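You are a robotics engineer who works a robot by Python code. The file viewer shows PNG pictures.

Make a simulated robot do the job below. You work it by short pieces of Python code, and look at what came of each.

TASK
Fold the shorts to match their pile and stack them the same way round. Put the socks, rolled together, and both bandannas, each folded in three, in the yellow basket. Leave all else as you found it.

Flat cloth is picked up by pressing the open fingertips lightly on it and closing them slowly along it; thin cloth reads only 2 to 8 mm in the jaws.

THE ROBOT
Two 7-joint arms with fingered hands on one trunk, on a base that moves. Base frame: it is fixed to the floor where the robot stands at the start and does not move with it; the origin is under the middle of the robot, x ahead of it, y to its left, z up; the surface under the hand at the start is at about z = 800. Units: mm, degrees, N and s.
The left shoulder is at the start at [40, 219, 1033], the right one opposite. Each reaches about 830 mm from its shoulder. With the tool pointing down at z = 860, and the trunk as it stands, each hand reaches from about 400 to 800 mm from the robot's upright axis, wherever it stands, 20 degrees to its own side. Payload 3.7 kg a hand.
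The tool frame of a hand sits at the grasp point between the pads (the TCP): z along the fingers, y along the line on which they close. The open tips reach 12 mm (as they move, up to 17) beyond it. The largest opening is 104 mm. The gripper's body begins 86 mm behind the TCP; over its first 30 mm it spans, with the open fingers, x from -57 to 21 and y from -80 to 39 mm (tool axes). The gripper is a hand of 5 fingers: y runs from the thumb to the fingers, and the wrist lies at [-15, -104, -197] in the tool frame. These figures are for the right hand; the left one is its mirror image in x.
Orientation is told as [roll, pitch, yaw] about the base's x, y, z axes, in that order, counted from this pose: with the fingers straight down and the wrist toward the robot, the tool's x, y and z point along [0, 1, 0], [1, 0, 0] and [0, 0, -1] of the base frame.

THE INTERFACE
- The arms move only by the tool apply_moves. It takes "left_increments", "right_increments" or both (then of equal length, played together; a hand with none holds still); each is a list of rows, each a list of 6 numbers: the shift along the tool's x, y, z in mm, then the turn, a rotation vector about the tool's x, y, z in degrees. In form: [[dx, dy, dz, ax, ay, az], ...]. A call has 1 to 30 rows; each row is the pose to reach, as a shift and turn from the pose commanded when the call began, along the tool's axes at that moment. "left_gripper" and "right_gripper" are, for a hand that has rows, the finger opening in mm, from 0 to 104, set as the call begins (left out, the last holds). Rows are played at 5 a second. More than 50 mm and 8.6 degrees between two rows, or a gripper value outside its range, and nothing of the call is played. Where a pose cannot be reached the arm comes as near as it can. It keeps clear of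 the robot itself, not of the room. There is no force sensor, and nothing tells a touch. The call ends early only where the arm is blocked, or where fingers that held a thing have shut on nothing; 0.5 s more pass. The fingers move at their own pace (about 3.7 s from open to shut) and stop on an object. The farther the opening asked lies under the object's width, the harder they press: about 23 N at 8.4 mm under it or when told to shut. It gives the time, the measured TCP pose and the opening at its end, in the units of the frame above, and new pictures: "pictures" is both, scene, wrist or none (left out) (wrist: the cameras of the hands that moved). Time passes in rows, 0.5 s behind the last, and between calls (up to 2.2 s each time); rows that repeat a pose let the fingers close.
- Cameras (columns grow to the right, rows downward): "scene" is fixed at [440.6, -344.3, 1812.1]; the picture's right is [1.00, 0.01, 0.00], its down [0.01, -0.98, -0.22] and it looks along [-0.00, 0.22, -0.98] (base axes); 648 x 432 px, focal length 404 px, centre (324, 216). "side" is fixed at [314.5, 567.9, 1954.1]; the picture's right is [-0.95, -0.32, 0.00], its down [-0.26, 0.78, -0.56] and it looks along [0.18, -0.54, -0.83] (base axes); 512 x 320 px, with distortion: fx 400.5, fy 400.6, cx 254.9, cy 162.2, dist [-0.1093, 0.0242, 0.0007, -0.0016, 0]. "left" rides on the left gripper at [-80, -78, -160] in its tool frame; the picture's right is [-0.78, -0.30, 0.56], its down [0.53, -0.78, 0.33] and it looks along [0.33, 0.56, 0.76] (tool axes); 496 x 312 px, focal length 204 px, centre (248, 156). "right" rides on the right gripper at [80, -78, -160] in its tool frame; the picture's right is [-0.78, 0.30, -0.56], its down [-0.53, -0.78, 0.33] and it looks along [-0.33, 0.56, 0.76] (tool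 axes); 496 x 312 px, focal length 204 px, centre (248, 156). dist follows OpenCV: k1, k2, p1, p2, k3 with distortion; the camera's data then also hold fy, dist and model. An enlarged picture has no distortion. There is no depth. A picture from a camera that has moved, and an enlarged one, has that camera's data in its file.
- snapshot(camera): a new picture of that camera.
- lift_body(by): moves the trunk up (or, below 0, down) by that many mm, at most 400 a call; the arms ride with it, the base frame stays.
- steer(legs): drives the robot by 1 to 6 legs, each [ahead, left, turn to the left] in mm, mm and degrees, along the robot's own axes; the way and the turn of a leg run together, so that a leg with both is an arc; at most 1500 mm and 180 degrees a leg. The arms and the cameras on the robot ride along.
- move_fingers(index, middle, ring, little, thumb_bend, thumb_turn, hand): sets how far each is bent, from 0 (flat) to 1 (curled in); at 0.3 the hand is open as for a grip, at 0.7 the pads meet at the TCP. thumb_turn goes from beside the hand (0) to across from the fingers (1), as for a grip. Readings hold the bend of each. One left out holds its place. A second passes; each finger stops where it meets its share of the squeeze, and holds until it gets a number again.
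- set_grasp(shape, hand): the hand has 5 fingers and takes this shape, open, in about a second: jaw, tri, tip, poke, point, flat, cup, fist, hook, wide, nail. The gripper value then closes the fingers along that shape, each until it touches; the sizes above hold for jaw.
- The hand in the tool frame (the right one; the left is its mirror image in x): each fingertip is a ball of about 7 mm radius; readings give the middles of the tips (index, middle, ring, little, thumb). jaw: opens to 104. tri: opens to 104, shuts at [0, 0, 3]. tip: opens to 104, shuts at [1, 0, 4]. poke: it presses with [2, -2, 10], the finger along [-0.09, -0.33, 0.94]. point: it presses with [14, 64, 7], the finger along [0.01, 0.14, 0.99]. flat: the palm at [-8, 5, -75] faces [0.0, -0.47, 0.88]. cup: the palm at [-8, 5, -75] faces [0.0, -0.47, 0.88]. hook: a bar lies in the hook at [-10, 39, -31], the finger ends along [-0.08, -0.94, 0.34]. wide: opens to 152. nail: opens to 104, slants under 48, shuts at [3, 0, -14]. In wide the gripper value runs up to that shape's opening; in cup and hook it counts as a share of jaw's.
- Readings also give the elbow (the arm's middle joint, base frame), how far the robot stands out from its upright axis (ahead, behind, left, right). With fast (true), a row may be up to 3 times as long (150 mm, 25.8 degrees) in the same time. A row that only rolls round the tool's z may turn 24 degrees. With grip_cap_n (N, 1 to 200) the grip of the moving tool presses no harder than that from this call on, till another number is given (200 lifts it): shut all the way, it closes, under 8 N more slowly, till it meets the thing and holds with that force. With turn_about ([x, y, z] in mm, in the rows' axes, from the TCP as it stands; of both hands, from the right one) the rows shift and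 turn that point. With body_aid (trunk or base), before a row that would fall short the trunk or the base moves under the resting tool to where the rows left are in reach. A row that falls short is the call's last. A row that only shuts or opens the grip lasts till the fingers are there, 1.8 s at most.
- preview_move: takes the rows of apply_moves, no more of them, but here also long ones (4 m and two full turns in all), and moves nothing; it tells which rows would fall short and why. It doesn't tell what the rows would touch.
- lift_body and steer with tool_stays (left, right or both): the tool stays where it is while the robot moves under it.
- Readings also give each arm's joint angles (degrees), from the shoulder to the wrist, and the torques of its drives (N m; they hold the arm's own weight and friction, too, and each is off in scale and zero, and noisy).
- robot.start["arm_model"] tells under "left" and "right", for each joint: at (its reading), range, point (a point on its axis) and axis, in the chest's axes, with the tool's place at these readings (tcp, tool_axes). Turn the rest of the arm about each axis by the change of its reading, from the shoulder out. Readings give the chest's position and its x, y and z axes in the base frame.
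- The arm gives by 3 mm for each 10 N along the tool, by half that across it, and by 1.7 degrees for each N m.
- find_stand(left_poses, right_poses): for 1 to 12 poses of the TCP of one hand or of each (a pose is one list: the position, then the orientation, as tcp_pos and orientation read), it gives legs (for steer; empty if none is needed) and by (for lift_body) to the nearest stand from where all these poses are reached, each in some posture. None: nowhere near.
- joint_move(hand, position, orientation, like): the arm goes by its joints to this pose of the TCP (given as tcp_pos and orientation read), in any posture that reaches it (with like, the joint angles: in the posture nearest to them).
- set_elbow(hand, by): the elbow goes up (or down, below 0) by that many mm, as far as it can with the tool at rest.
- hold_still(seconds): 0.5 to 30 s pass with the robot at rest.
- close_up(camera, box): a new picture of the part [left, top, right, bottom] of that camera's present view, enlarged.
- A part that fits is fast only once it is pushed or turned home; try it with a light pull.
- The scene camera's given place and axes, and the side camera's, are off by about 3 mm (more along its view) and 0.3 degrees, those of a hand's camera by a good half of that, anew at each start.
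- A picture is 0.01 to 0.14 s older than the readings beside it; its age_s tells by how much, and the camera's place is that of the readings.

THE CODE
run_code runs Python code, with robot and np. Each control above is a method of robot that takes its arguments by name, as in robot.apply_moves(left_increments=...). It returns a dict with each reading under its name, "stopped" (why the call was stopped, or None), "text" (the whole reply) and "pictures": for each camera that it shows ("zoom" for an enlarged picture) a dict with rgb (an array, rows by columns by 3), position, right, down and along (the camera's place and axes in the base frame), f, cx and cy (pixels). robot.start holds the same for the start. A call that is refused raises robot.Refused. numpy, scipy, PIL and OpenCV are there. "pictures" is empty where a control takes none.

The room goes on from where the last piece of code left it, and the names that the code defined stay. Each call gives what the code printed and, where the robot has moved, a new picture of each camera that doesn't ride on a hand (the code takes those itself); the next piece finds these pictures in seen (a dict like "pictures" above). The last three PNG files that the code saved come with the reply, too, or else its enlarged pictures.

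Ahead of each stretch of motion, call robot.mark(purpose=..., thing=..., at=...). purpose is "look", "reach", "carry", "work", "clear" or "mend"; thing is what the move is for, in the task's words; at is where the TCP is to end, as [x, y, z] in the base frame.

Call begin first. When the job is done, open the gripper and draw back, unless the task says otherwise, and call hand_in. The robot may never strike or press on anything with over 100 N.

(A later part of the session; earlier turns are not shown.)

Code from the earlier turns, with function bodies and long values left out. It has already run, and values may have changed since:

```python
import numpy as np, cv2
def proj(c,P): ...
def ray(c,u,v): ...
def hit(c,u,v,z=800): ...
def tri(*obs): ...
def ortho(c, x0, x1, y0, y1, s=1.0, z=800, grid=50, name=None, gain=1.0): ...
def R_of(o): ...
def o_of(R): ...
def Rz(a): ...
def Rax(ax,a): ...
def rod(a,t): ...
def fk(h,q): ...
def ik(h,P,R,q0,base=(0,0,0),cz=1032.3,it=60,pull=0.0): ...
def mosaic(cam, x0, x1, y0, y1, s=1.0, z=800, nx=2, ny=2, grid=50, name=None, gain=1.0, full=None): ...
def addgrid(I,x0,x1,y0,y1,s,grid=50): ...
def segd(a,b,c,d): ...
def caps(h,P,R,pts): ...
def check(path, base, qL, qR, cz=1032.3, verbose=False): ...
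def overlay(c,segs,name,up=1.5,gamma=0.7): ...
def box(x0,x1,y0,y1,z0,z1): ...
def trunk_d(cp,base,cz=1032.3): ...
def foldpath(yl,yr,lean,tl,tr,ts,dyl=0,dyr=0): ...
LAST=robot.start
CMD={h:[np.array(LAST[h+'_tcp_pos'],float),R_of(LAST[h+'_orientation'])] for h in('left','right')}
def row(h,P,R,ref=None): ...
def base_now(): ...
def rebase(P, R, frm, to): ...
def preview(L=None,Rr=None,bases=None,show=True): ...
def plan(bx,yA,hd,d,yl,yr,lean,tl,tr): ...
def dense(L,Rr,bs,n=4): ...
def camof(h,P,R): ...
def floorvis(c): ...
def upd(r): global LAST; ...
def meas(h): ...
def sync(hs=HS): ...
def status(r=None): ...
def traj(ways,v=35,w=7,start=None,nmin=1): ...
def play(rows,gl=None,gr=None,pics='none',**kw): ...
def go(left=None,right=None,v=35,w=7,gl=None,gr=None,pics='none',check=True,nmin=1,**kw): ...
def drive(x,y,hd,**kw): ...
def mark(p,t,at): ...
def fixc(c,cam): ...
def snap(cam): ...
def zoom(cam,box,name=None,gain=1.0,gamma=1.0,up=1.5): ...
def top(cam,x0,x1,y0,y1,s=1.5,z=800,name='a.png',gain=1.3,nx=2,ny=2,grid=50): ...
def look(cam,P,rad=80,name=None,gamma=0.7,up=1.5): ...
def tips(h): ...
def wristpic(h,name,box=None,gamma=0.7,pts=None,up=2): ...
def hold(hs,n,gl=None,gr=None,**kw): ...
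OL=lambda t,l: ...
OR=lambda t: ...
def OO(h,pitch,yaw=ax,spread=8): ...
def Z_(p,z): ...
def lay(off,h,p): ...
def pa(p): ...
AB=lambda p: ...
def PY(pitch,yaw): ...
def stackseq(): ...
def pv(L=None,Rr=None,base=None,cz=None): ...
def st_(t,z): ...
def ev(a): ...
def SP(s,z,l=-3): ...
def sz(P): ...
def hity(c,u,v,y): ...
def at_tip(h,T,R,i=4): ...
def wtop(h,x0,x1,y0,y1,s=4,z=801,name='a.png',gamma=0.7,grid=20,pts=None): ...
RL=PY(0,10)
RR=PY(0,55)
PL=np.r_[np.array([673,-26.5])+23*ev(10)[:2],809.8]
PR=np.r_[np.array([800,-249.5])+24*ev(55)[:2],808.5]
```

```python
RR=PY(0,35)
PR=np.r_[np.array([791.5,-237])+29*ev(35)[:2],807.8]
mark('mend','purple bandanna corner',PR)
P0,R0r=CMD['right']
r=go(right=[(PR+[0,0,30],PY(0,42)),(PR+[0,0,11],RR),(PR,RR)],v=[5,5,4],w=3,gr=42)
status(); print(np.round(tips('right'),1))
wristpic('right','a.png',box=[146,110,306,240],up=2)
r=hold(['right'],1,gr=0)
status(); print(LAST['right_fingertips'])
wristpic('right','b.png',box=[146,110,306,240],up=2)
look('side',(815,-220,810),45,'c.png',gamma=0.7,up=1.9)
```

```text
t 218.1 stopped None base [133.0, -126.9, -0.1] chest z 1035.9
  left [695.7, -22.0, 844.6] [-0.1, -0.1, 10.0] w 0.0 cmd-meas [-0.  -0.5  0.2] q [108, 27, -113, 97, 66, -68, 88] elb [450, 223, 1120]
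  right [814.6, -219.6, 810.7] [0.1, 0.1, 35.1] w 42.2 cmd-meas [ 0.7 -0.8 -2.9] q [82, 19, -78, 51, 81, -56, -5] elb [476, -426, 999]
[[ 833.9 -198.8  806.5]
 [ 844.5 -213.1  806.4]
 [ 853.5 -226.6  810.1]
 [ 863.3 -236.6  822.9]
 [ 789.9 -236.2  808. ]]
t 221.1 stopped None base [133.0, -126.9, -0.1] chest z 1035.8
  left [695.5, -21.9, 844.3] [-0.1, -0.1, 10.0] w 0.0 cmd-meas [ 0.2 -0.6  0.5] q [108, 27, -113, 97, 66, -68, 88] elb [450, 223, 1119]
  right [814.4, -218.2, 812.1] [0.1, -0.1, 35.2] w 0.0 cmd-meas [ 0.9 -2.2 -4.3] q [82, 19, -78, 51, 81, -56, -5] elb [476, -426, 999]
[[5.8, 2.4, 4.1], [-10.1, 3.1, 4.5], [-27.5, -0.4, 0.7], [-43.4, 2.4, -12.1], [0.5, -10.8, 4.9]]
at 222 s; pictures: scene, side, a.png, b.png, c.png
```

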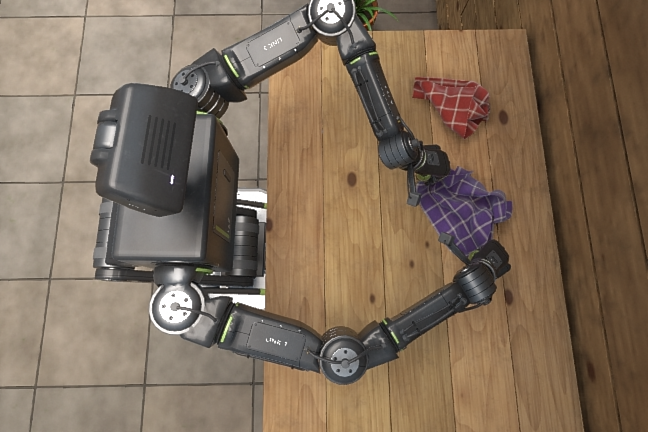

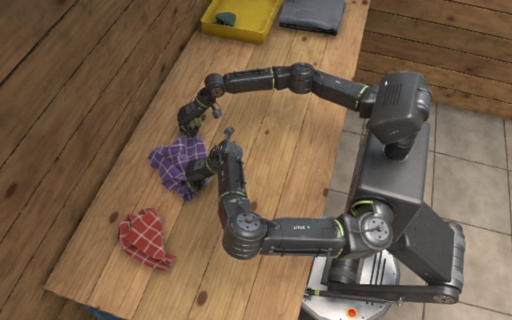

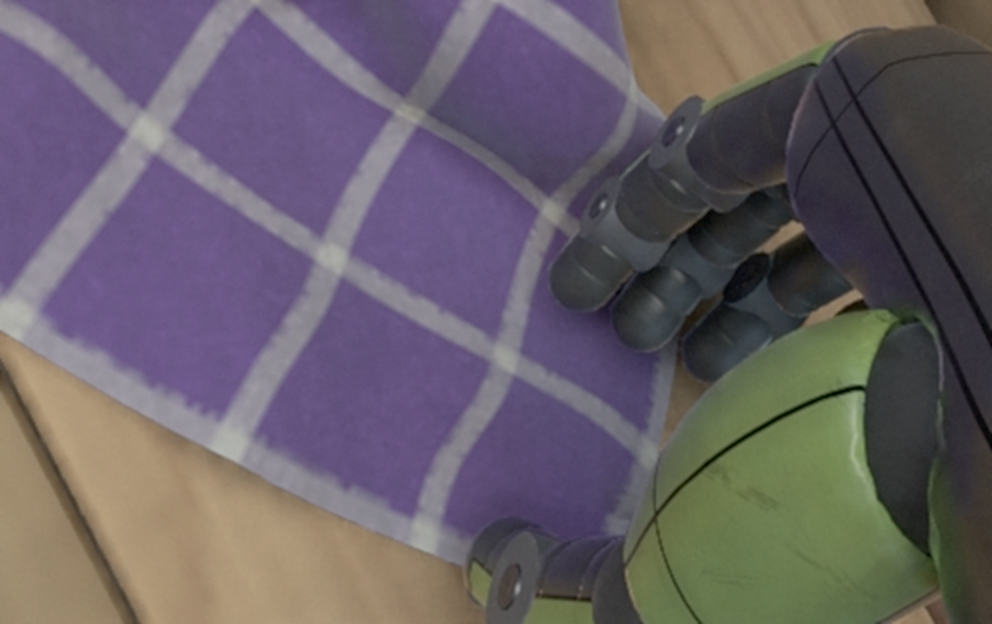

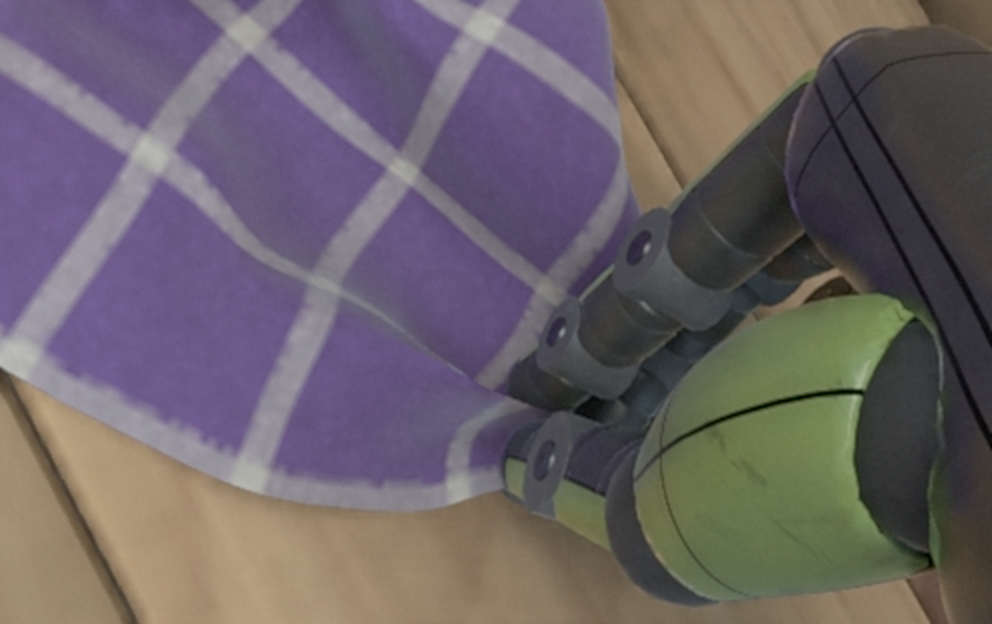

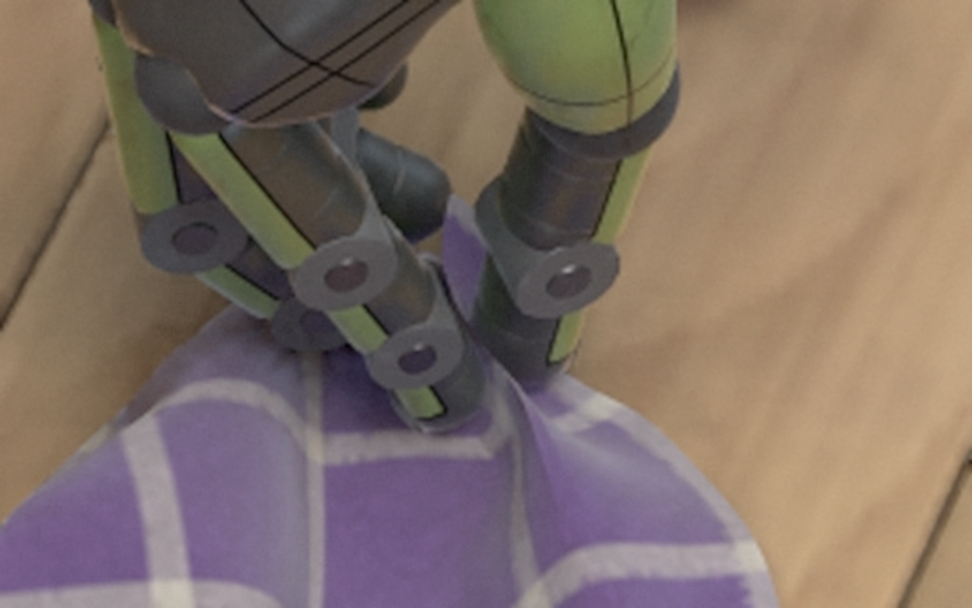

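```python
mark('work','purple bandanna',(880,5,1130))
r=go(left=[(np.array([702,-18,862.]),PY(0,8)),(np.array([770,2,980.]),PY(14,-5)),(np.array([880,5,1130.]),PY(30,-12))],
     right=[(np.array([815,-222,845.]),PY(0,33)),(np.array([820,-243,975.]),PY(14,22)),(np.array([880,-252,1130.]),PY(30,10))],v=[12,30,35])
status()
wristpic('left','a.png'); wristpic('right','b.png')
look('side',(870,-120,980),230,'c.png',gamma=0.7,up=1.9)
```

```text
t 224.9 stopped None base [133.0, -126.9, -0.1] chest z 1035.2
  left [880.0, 4.7, 1130.2] [0.1, -29.8, -12.0] w 0.0 cmd-meas [ 0.   0.3 -0.2] q [116, 20, -98, 51, 81, -44, 28] elb [446, 188, 1165]
  right [879.2, -250.8, 1130.6] [0.0, -29.8, 10.2] w 0.0 cmd-meas [ 0.8 -1.2 -0.6] q [106, 20, -73, 52, 61, -54, 27] elb [464, -431, 1123]
at 226 s; pictures: scene, side, a.png, b.png, c.png
```

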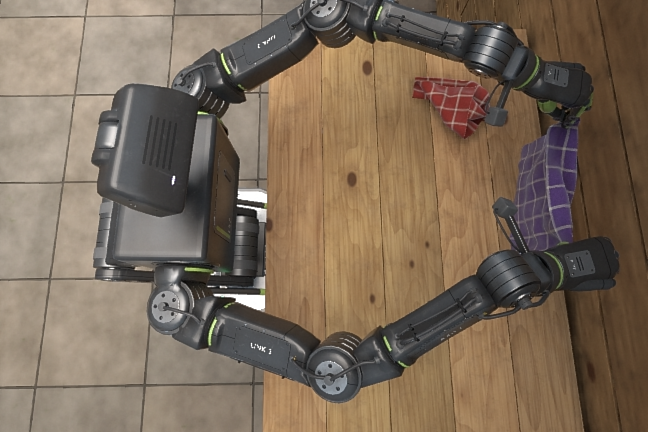

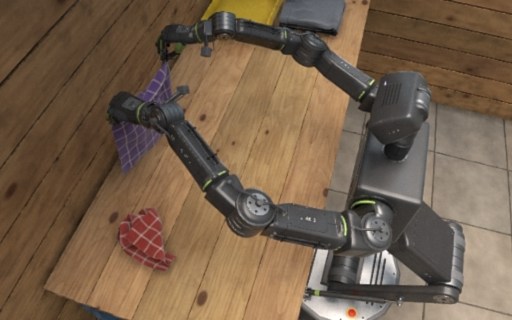

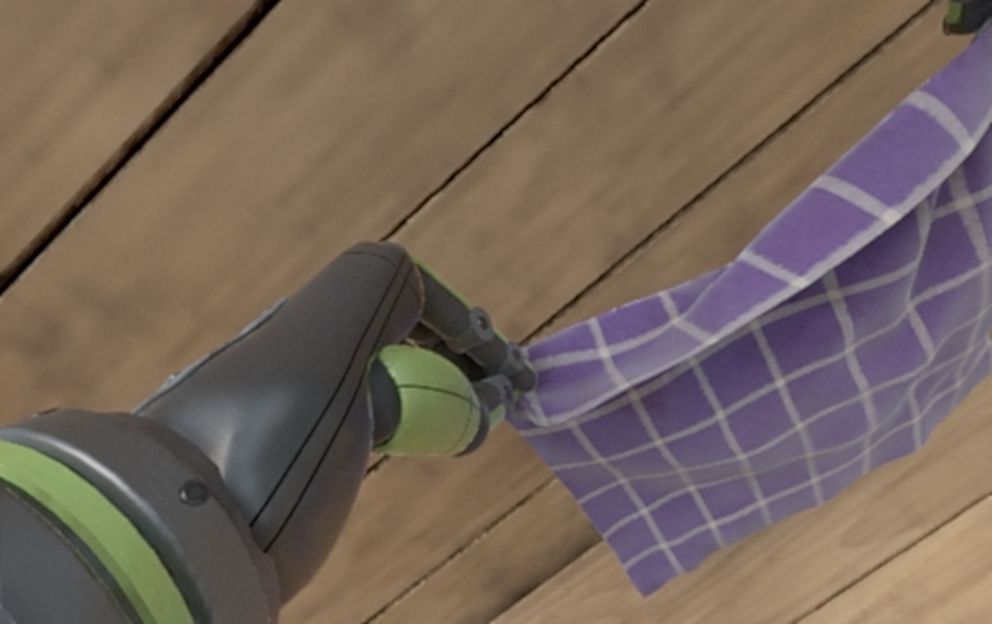

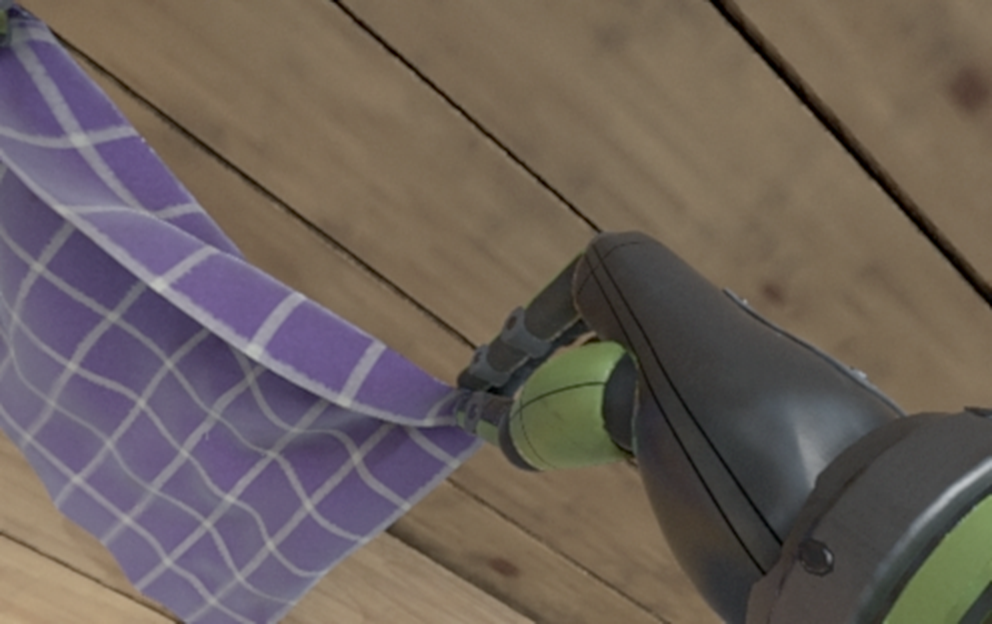

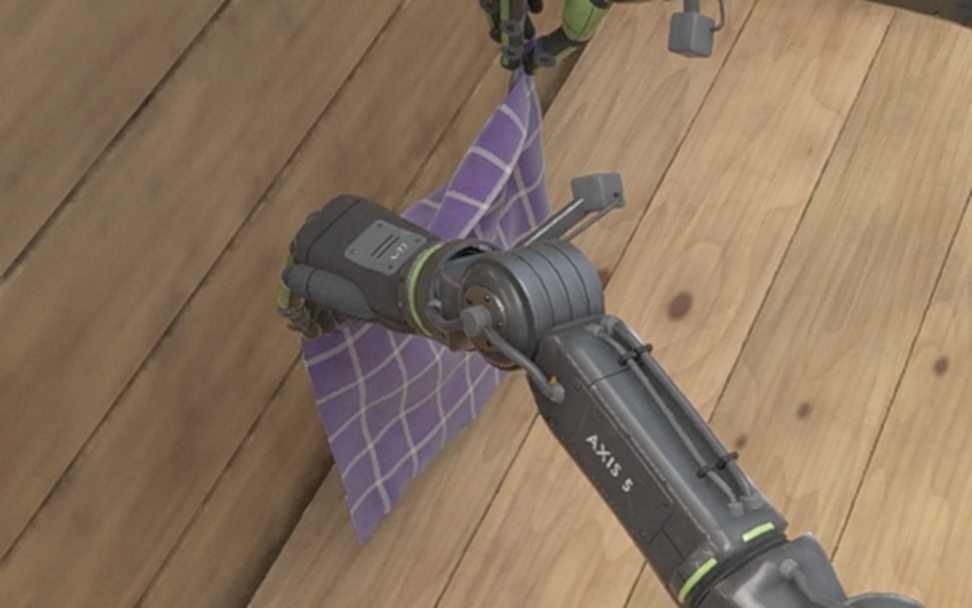

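```python
cL=snap('left'); cR=snap('right'); cd=look('side',(870,-120,980),230)
print(tri((cL,645/2,597/2),(cd,361/1.9,543/1.9)))
# white edge crossing points, left to right
Lp=[(535,412),(620,387),(705,338),(797,283),(888,218),(968,146)]
Rp=[(65,211),(158,285),(253,352),(345,398),(432,420)]
for sh in (1,2):
    pts=[]
    for i,q in enumerate(Rp):
        if i+sh<len(Lp):
            P,e=tri((cL,Lp[i+sh][0]/2,Lp[i+sh][1]/2),(cR,q[0]/2,q[1]/2)); pts.append(P); print(sh,np.round(P),np.round(e,1))
    print(np.round(np.linalg.norm(np.diff(pts,axis=0),axis=1),1))
look('scene',(880,-120,1050),170,'a.png',gamma=0.7)
```

```text
(array([917.86305215,  57.61649825, 875.9658484 ]), [5.683811186994565, 5.683811186994284])
1 [ 906.  -37. 1056.] [8. 8.]
1 [ 903.  -91. 1051.] [6.9 6.9]
1 [ 905. -148. 1045.] [4.7 4.7]
1 [ 909. -205. 1046.] [0.5 0.5]
1 [ 916. -255. 1057.] [6.2 6.2]
[54.7 57.4 56.3 51.8]
2 [ 857.  -79. 1099.] [3.5 3.5]
2 [ 855. -120. 1096.] [3. 3.]
2 [ 857. -162. 1094.] [3.1 3.1]
2 [ 863. -203. 1094.] [2.2 2.2]
[40.9 42.3 41.9]
at 228 s; pictures: a.png
```

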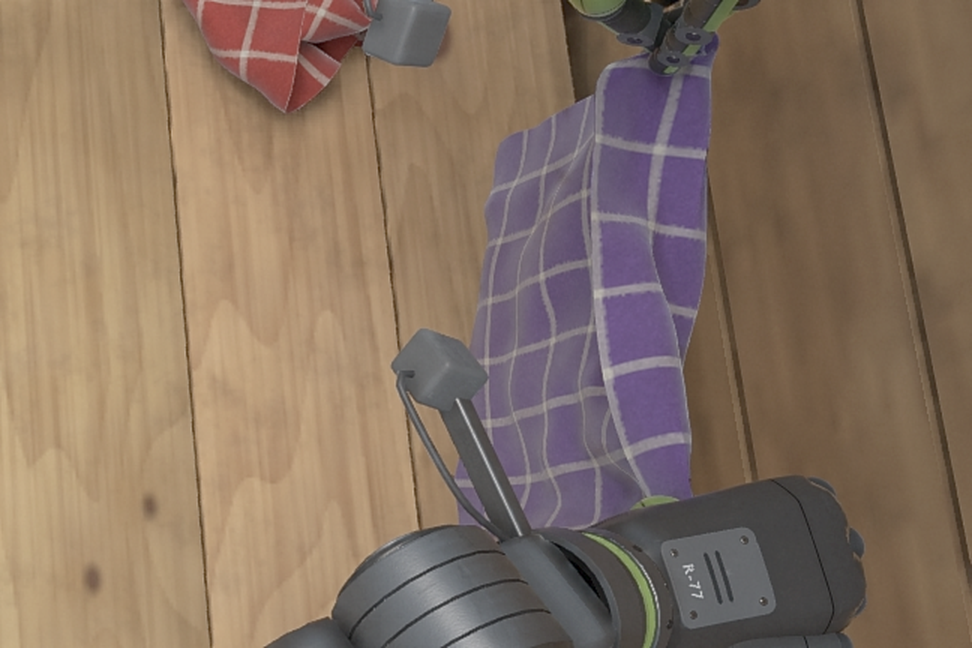

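```python
cd=zoom('side',[95,105,175,180],'a.png',gamma=0.7,up=2)
cL=wristpic('left','b.png',box=[240,160,460,312],up=2)
cs=zoom('scene',[500,115,600,260],'c.png',gamma=0.7,up=2)
print(cd['rgb'].shape,cL['rgb'].shape,cs['rgb'].shape)
```

```text
(320, 512, 3) (312, 496, 3) (432, 648, 3)
at 228 s; pictures: a.png, b.png, c.png
```

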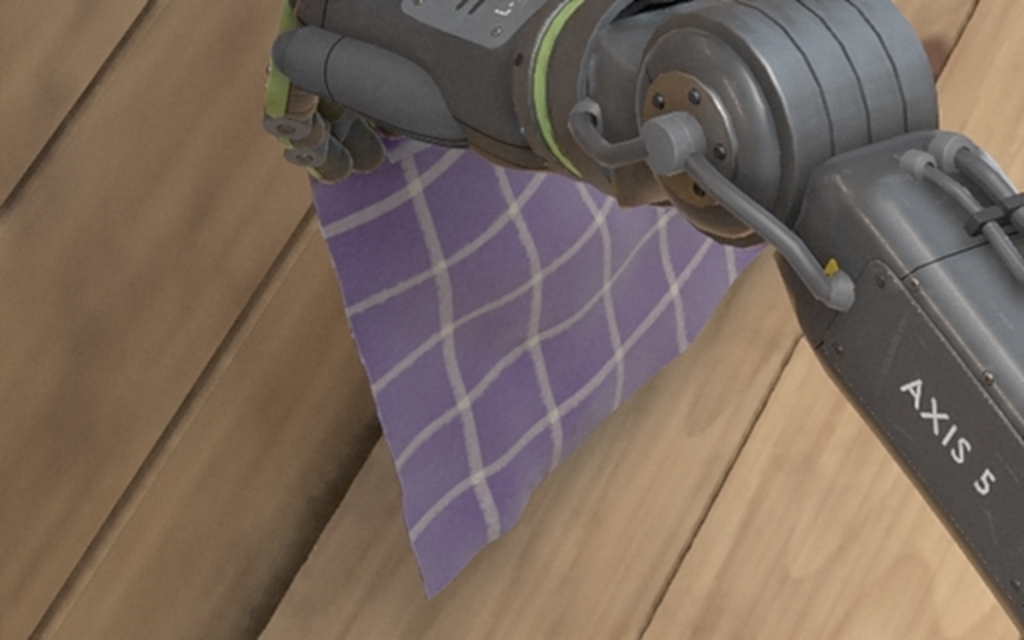

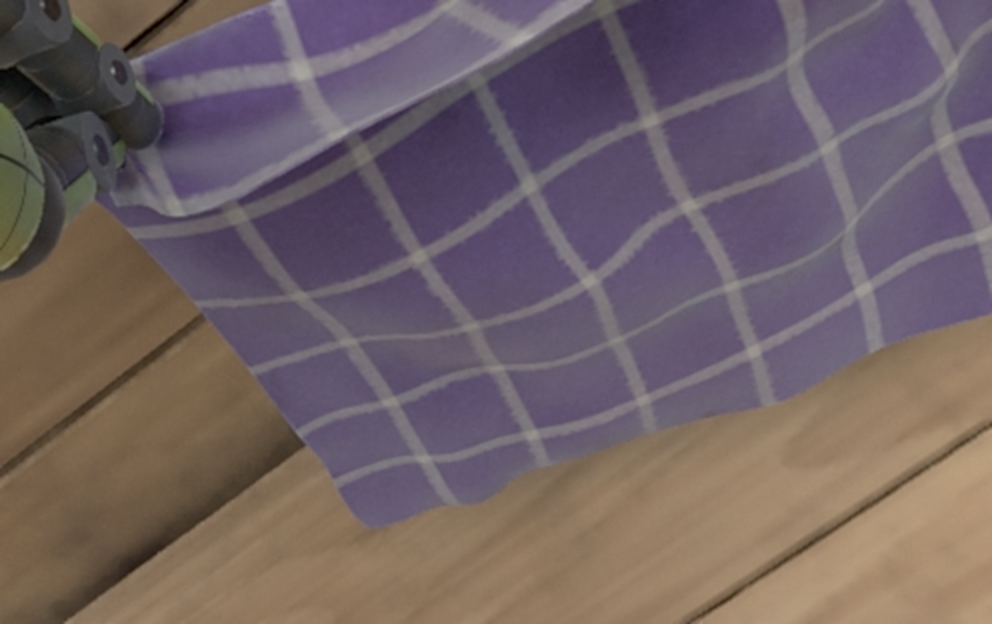

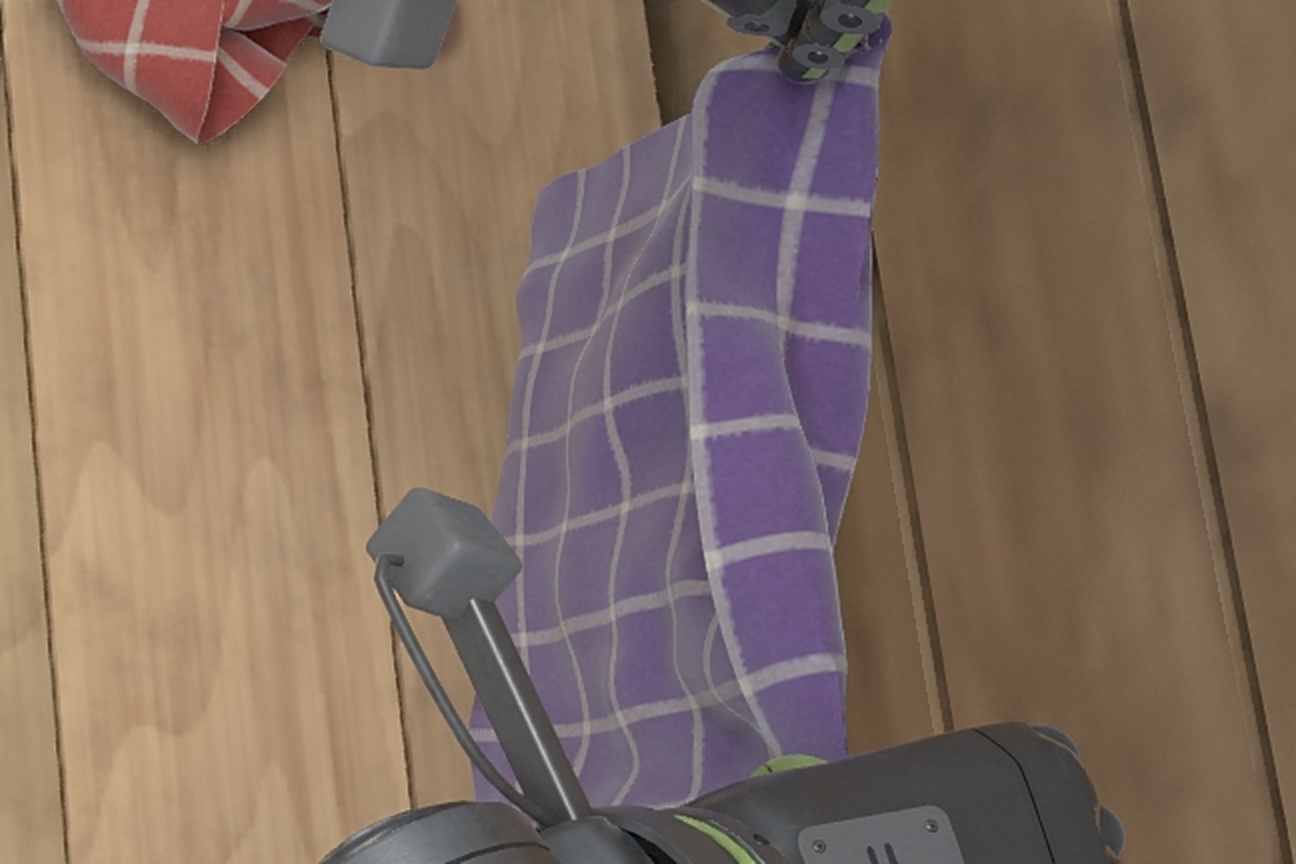

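```python
S_=[(430,598),(494,538),(555,468),(617,410),(685,352),(733,281)]
L_=[(366,528),(450,504),(545,466),(650,432),(769,404),(876,350)]
C_=[(540,192),(524,272),(520,354),(507,449),None,None]
for s_,l_,c_ in zip(S_,L_,C_):
    o=[(cd,s_[0]/2,s_[1]/2),(cL,l_[0]/2,l_[1]/2)]
    if c_: o.append((cs,c_[0]/2,c_[1]/2))
    P,e=tri(*o); print(np.round(P),np.round(e,1))
print('first vertical stripe crossings')
for s_,l_ in zip([(414,187),(440,266),(447,328),(463,403),(477,478)],[(237,215),(300,297),(345,342),(389,402),(425,460)]):
    P,e=tri((cd,s_[0]/2,s_[1]/2),(cL,l_[0]/2,l_[1]/2)); print(np.round(P),np.round(e,1))
cR=wristpic('right','a.png',box=[0,130,270,312],up=2)
look('side',(880,-260,980),130,'b.png',gamma=0.7,up=1.9)
```

```text
[928.  55. 874.] [0.2 1.3 1.2]
[920.  21. 871.] [0.2 1.1 1. ]
[914. -17. 871.] [0.5 0.7 0.8]
[909. -55. 863.] [0.9 1.1 0.9]
[901. -95. 853.] [0.4 0.4]
[ 898. -134.  854.] [0. 0.]
first vertical stripe crossings
[ 9.080e+02 -1.000e+00  1.063e+03] [0.2 0.2]
[ 907.    2. 1023.] [0.5 0.5]
[915.   4. 987.] [0.3 0.3]
[918.   9. 946.] [0.3 0.3]
[920.  16. 905.] [0.5 0.5]
at 228 s; pictures: a.png, b.png
```

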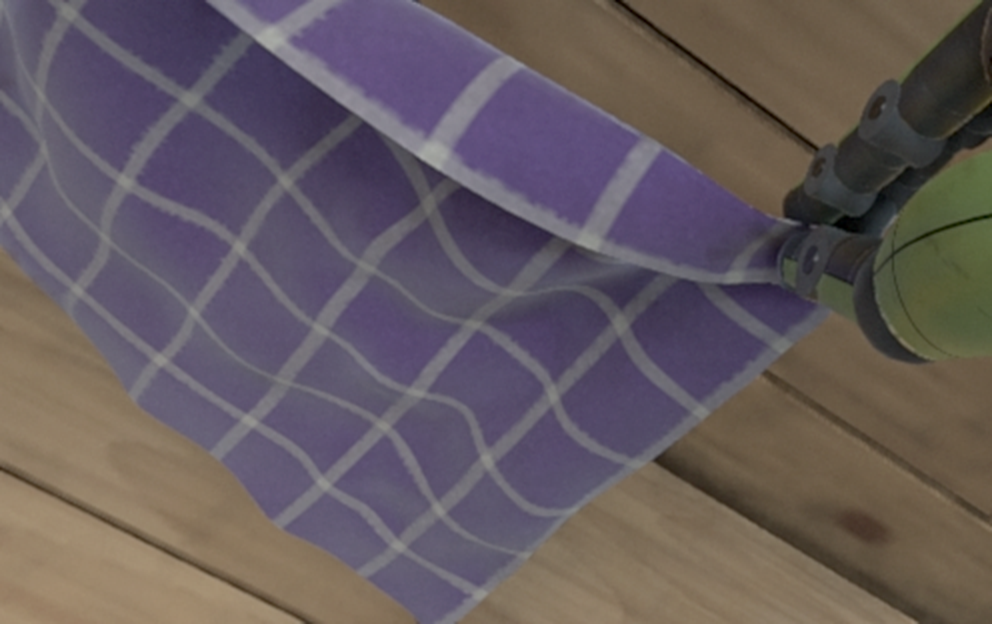

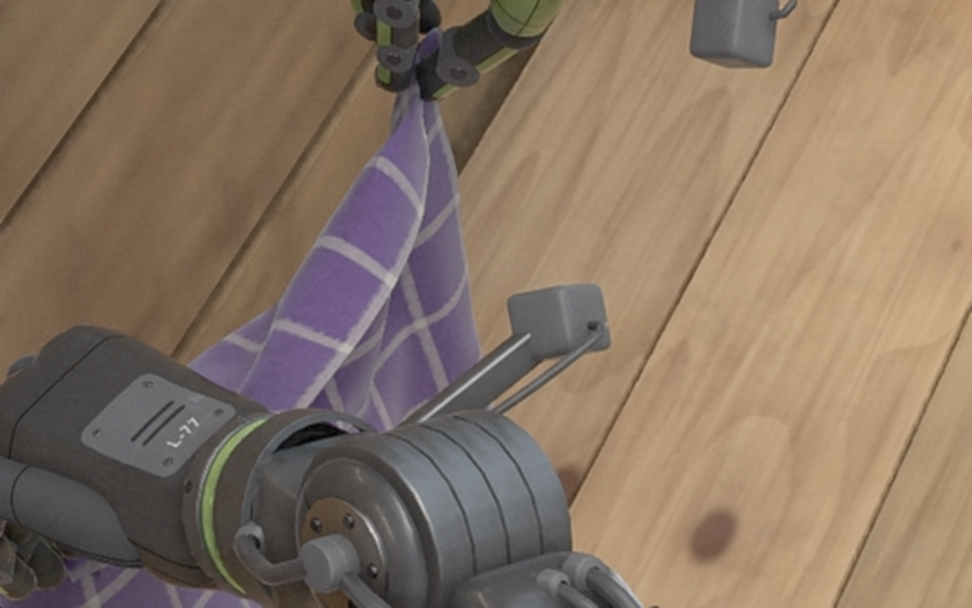

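```python
mark('work','purple bandanna',(577,5,826))
Lw=[((872,5,1085),PY(28,-12)),((800,5,1003),PY(22,-12)),((700,5,908),PY(14,-12)),((618,5,848),PY(8,-12)),((577,5,827),PY(6,-12))]
Rw=[((872,-254,1100),PY(28,10)),((796,-254,1020),PY(22,10)),((690,-254,918),PY(14,10)),((600,-254,852),PY(8,10)),((555,-254,827),PY(6,10))]
r=go(left=[(np.array(p,float),R) for p,R in Lw],right=[(np.array(p,float),R) for p,R in Rw],v=[22,30,30,28,18])
status()
top('scene',480,960,-340,100,s=2,name='a.png')
look('side',(700,-120,810),230,'b.png',gamma=0.7,up=1.9)
```

```text
t 232.1 stopped None base [133.0, -126.9, -0.1] chest z 1035.5
  left [577.3, 5.3, 826.5] [-0.2, -6.2, -11.8] w 0.0 cmd-meas [-0.3 -0.3  0.5] q [107, 48, -115, 131, 45, -63, 86] elb [389, 320, 1094]
  right [553.5, -253.1, 826.8] [0.0, -5.9, 10.0] w 0.0 cmd-meas [ 1.5 -0.9  0.2] q [81, 52, -85, 136, 43, -81, 76] elb [382, -578, 1003]
at 232 s; pictures: scene, side, a.png, b.png
```

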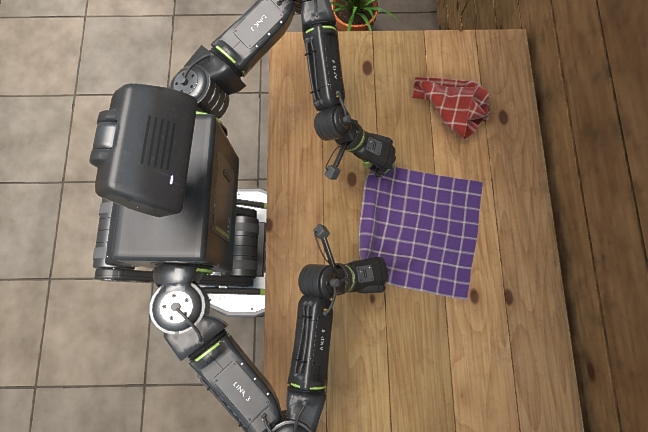

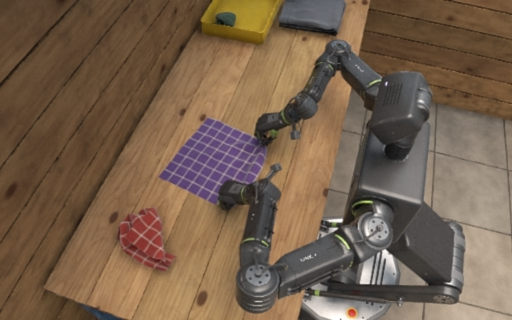

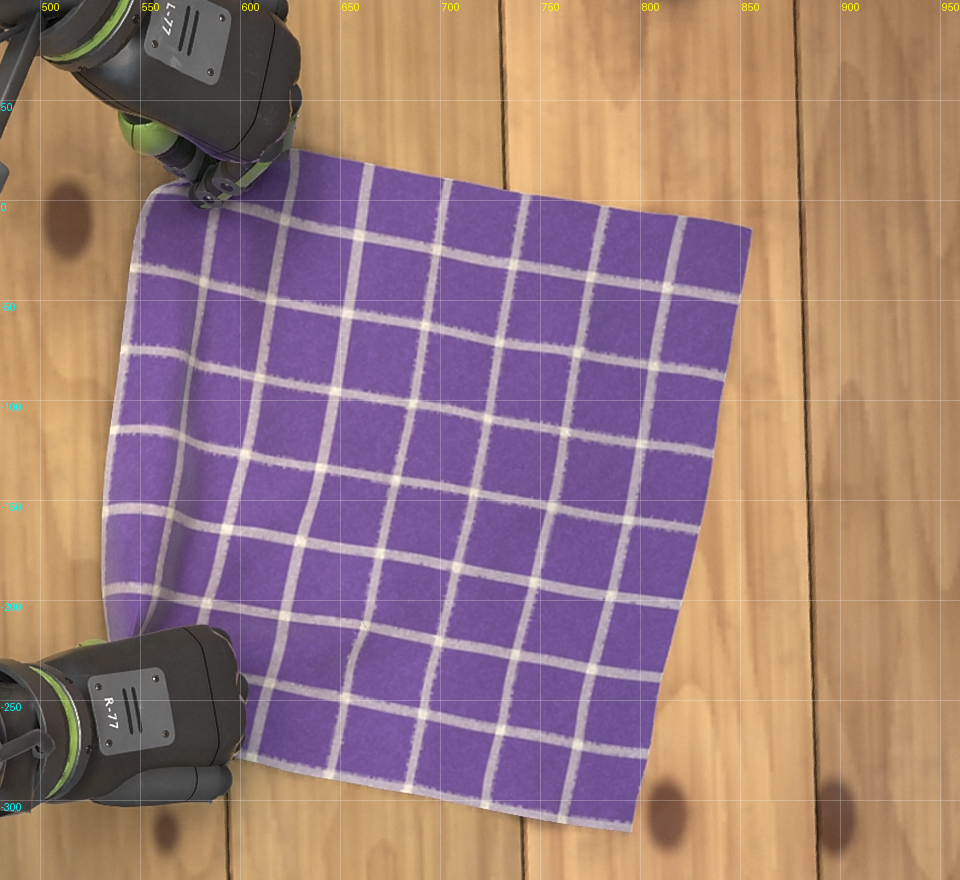

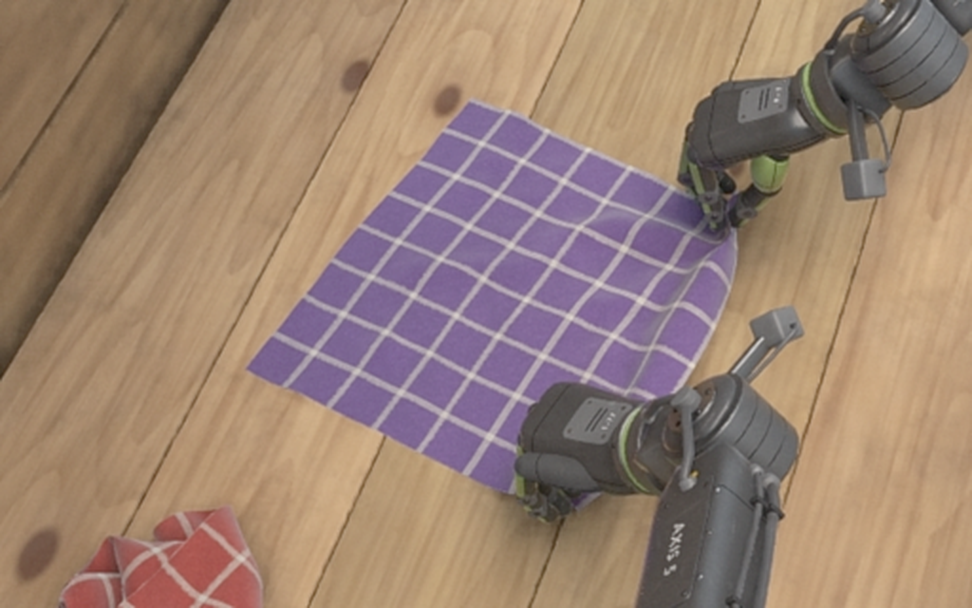

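```python
mark('clear','purple bandanna',(560,5,880))
PLc,RLc=CMD['left']; PRc,RRc=CMD['right']
r=go(left=[(PLc+[-4,1,0],RLc),(PLc+[-22,4,4],RLc),(PLc+[-20,0,38],PY(3,-14)),(np.array([640,-25,890.]),PY(0,-18))],
     right=[(PRc+[-4,-1,0],RRc),(PRc+[-22,-4,4],RRc),(PRc+[-20,0,38],PY(3,6)),(np.array([600,-252,890.]),PY(0,-2))],v=[1.2,5,14,30],gl=42,gr=42)
status()
top('scene',480,900,-350,70,s=2.2,name='a.png')
look('side',(700,-120,810),230,'b.png',gamma=0.7,up=1.9)
```

```text
t 236.6 stopped None base [133.0, -126.9, -0.1] chest z 1035.7
  left [639.8, -24.8, 889.3] [0.1, -0.1, -18.1] w 42.7 cmd-meas [ 0.2 -0.2  0.7] q [114, 39, -110, 110, 73, -58, 61] elb [411, 280, 1134]
  right [598.4, -250.9, 890.2] [-0.1, -0.2, -1.7] w 42.0 cmd-meas [ 1.6 -1.1 -0.2] q [90, 42, -79, 121, 59, -92, 77] elb [418, -542, 1041]
at 237 s; pictures: scene, side, a.png, b.png
```

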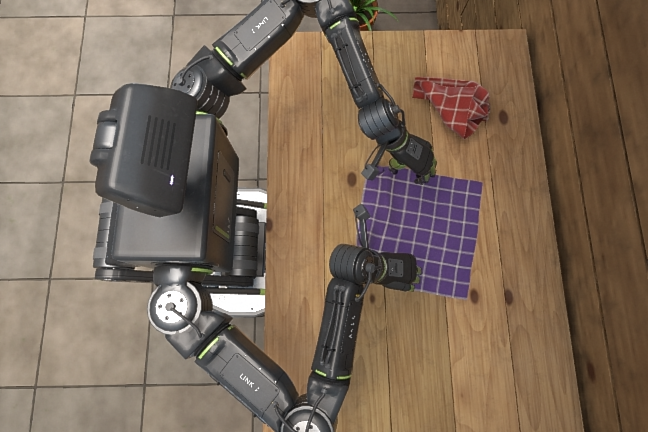

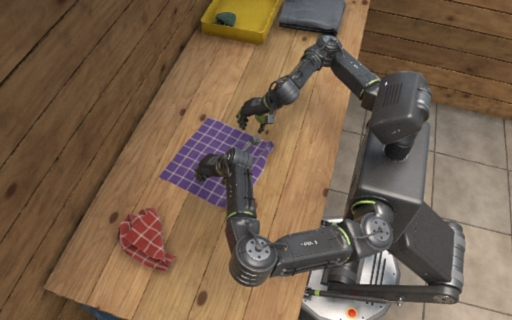

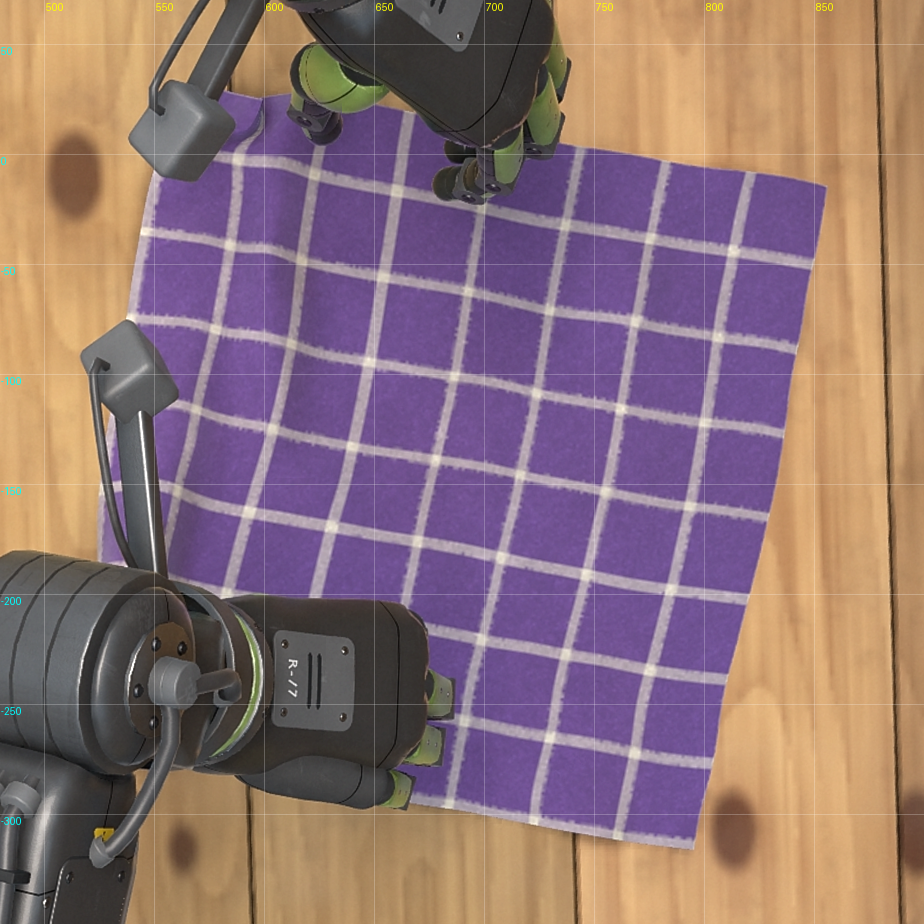

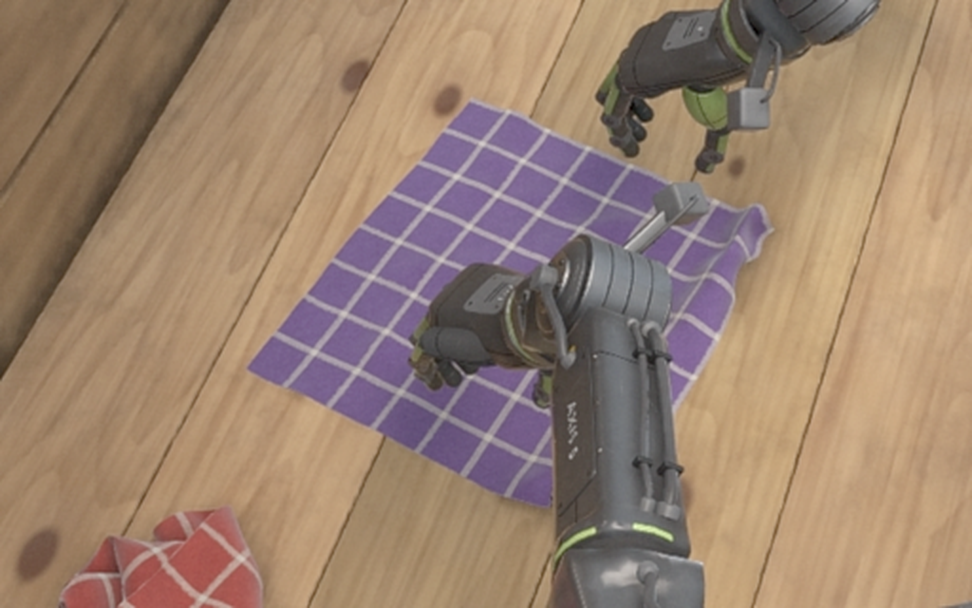

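```python
RL=PY(0,-18); RR=PY(0,-5.5)
PL=np.array([748.3,-41.4,809.5]); PR=np.array([703.6-4,-258-4,808.])
mark('reach','purple bandanna',PL)
r=go(left=[(PL+[-25,4,42],RL),(PL+[0,0,16],RL)],right=[(PR+[-25,4,42],RR),(PR+[0,0,16],RR)],v=[35,20])
status()
wtop('left',680,880,-120,40,s=4.5,name='a.png',pts=tips('left')[[0,1,2,4]])
wtop('right',630,830,-340,-180,s=4.5,name='b.png',pts=tips('right')[[0,1,2,4]])
```

```text
t 238.3 stopped None base [133.0, -126.9, -0.1] chest z 1036.5
  left [748.5, -41.6, 825.1] [0.2, 0.0, -18.1] w 42.7 cmd-meas [-0.2  0.2  0.4] q [101, 26, -110, 82, 75, -48, 47] elb [460, 219, 1087]
  right [698.5, -261.0, 824.0] [-0.1, 0.1, -5.3] w 42.0 cmd-meas [ 1.1 -1.   0. ] q [84, 36, -84, 99, 51, -79, 70] elb [437, -515, 1010]
at 238 s; pictures: scene, side, a.png, b.png
```

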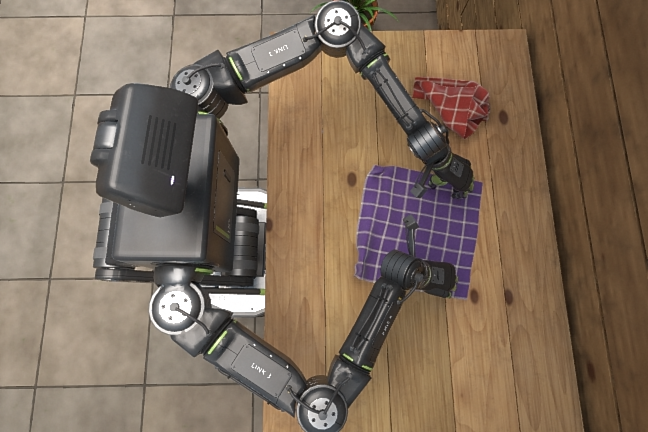

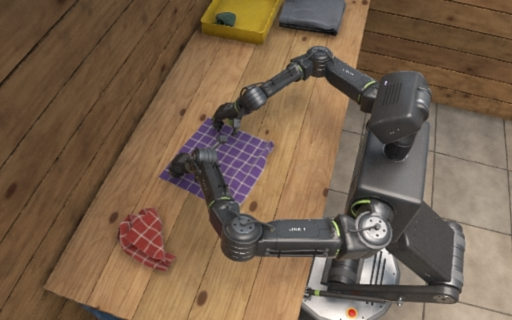

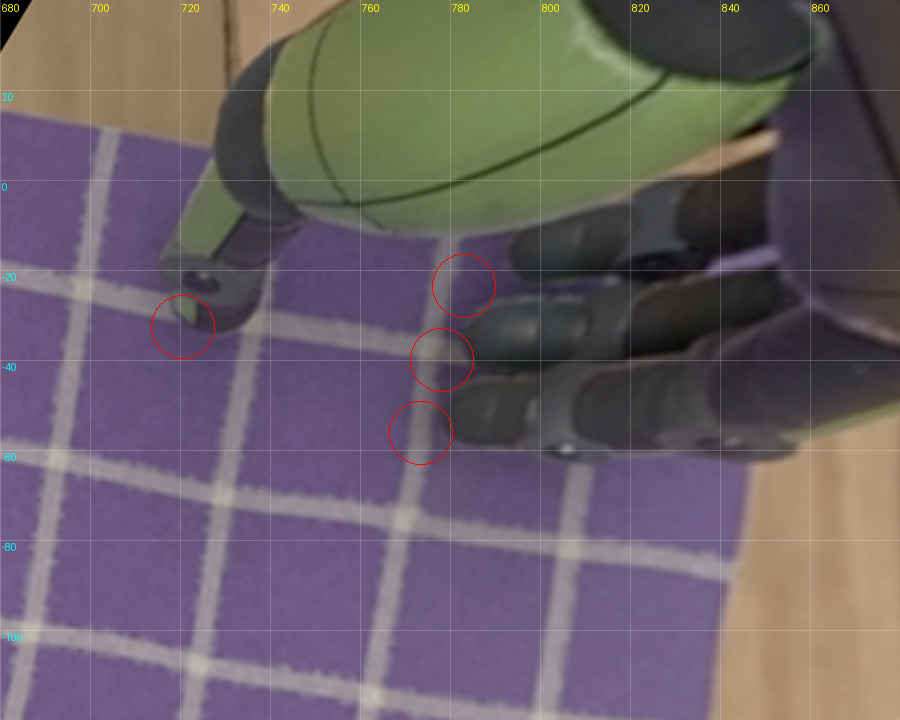

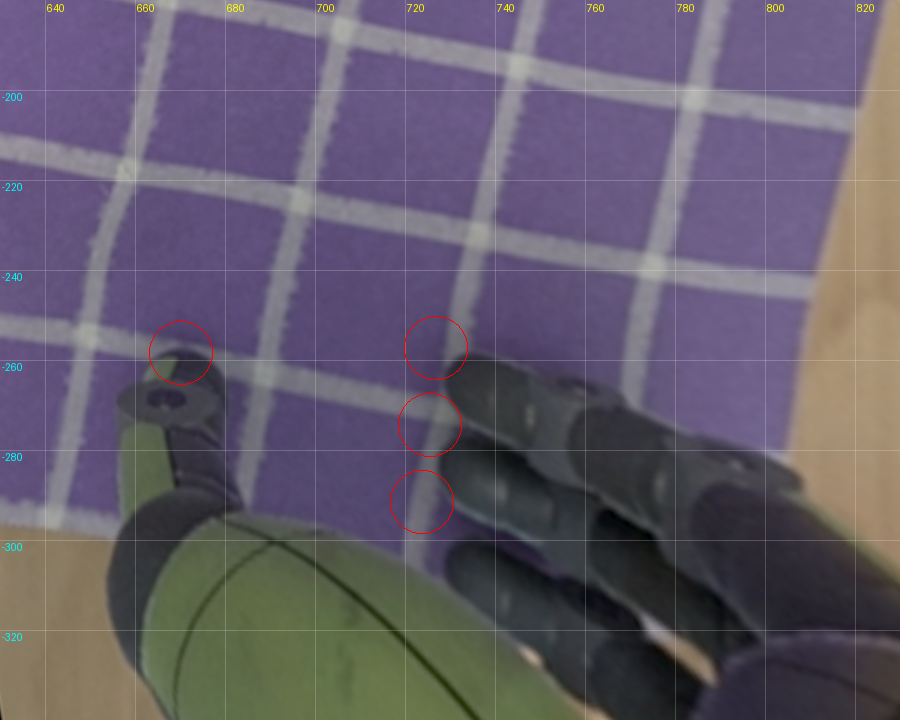

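```python
PL=np.array([748.3,-41.4,809.8]); PR=np.array([702,-263,808.])
r=go(left=[(PL+[0,0,6],RL),(PL,RL)],right=[(PR+[0,0,6],RR),(PR,RR)],v=[9,5])
status()
mark('work','purple bandanna',PL)
r=hold(['left','right'],1,gl=0,gr=0)
status(); print(LAST['left_fingertips'],LAST['right_fingertips'])
wristpic('left','a.png',box=[170,100,370,250],up=2)
wristpic('right','b.png',box=[126,100,326,250],up=2)
top('scene',480,900,-350,70,s=2.2,name='c.png')
```

```text
t 239.3 stopped None base [133.0, -126.9, -0.1] chest z 1036.8
  left [749.0, -41.7, 813.4] [0.2, -0.4, -18.1] w 43.0 cmd-meas [-0.7  0.3 -3.6] q [100, 26, -110, 81, 73, -47, 48] elb [461, 218, 1080]
  right [701.2, -262.3, 811.5] [-0.1, -0.3, -5.4] w 42.2 cmd-meas [ 0.8 -0.7 -3.5] q [82, 36, -85, 98, 49, -78, 70] elb [436, -515, 1003]
t 242.2 stopped None base [133.0, -126.9, -0.1] chest z 1036.7
  left [748.2, -42.7, 813.9] [0.2, -0.3, -18.1] w 0.0 cmd-meas [ 0.1  1.3 -4.1] q [100, 26, -110, 81, 74, -47, 48] elb [462, 217, 1080]
  right [700.8, -261.1, 811.5] [0.1, -0.1, -5.3] w 0.0 cmd-meas [ 1.2 -1.9 -3.5] q [82, 36, -84, 98, 49, -78, 70] elb [437, -514, 1003]
[[-7.2, 2.6, 3.4], [12.6, -0.4, 3.3], [27.9, 0.4, -0.3], [41.8, 0.6, -11.5], [-0.9, -8.9, 3.2]] [[7.9, 1.5, 3.9], [-9.7, 3.9, 4.0], [-27.8, 0.2, 0.5], [-42.3, 2.0, -12.4], [-2.0, -8.2, 2.8]]
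at 242 s; pictures: scene, side, a.png, b.png, c.png
```

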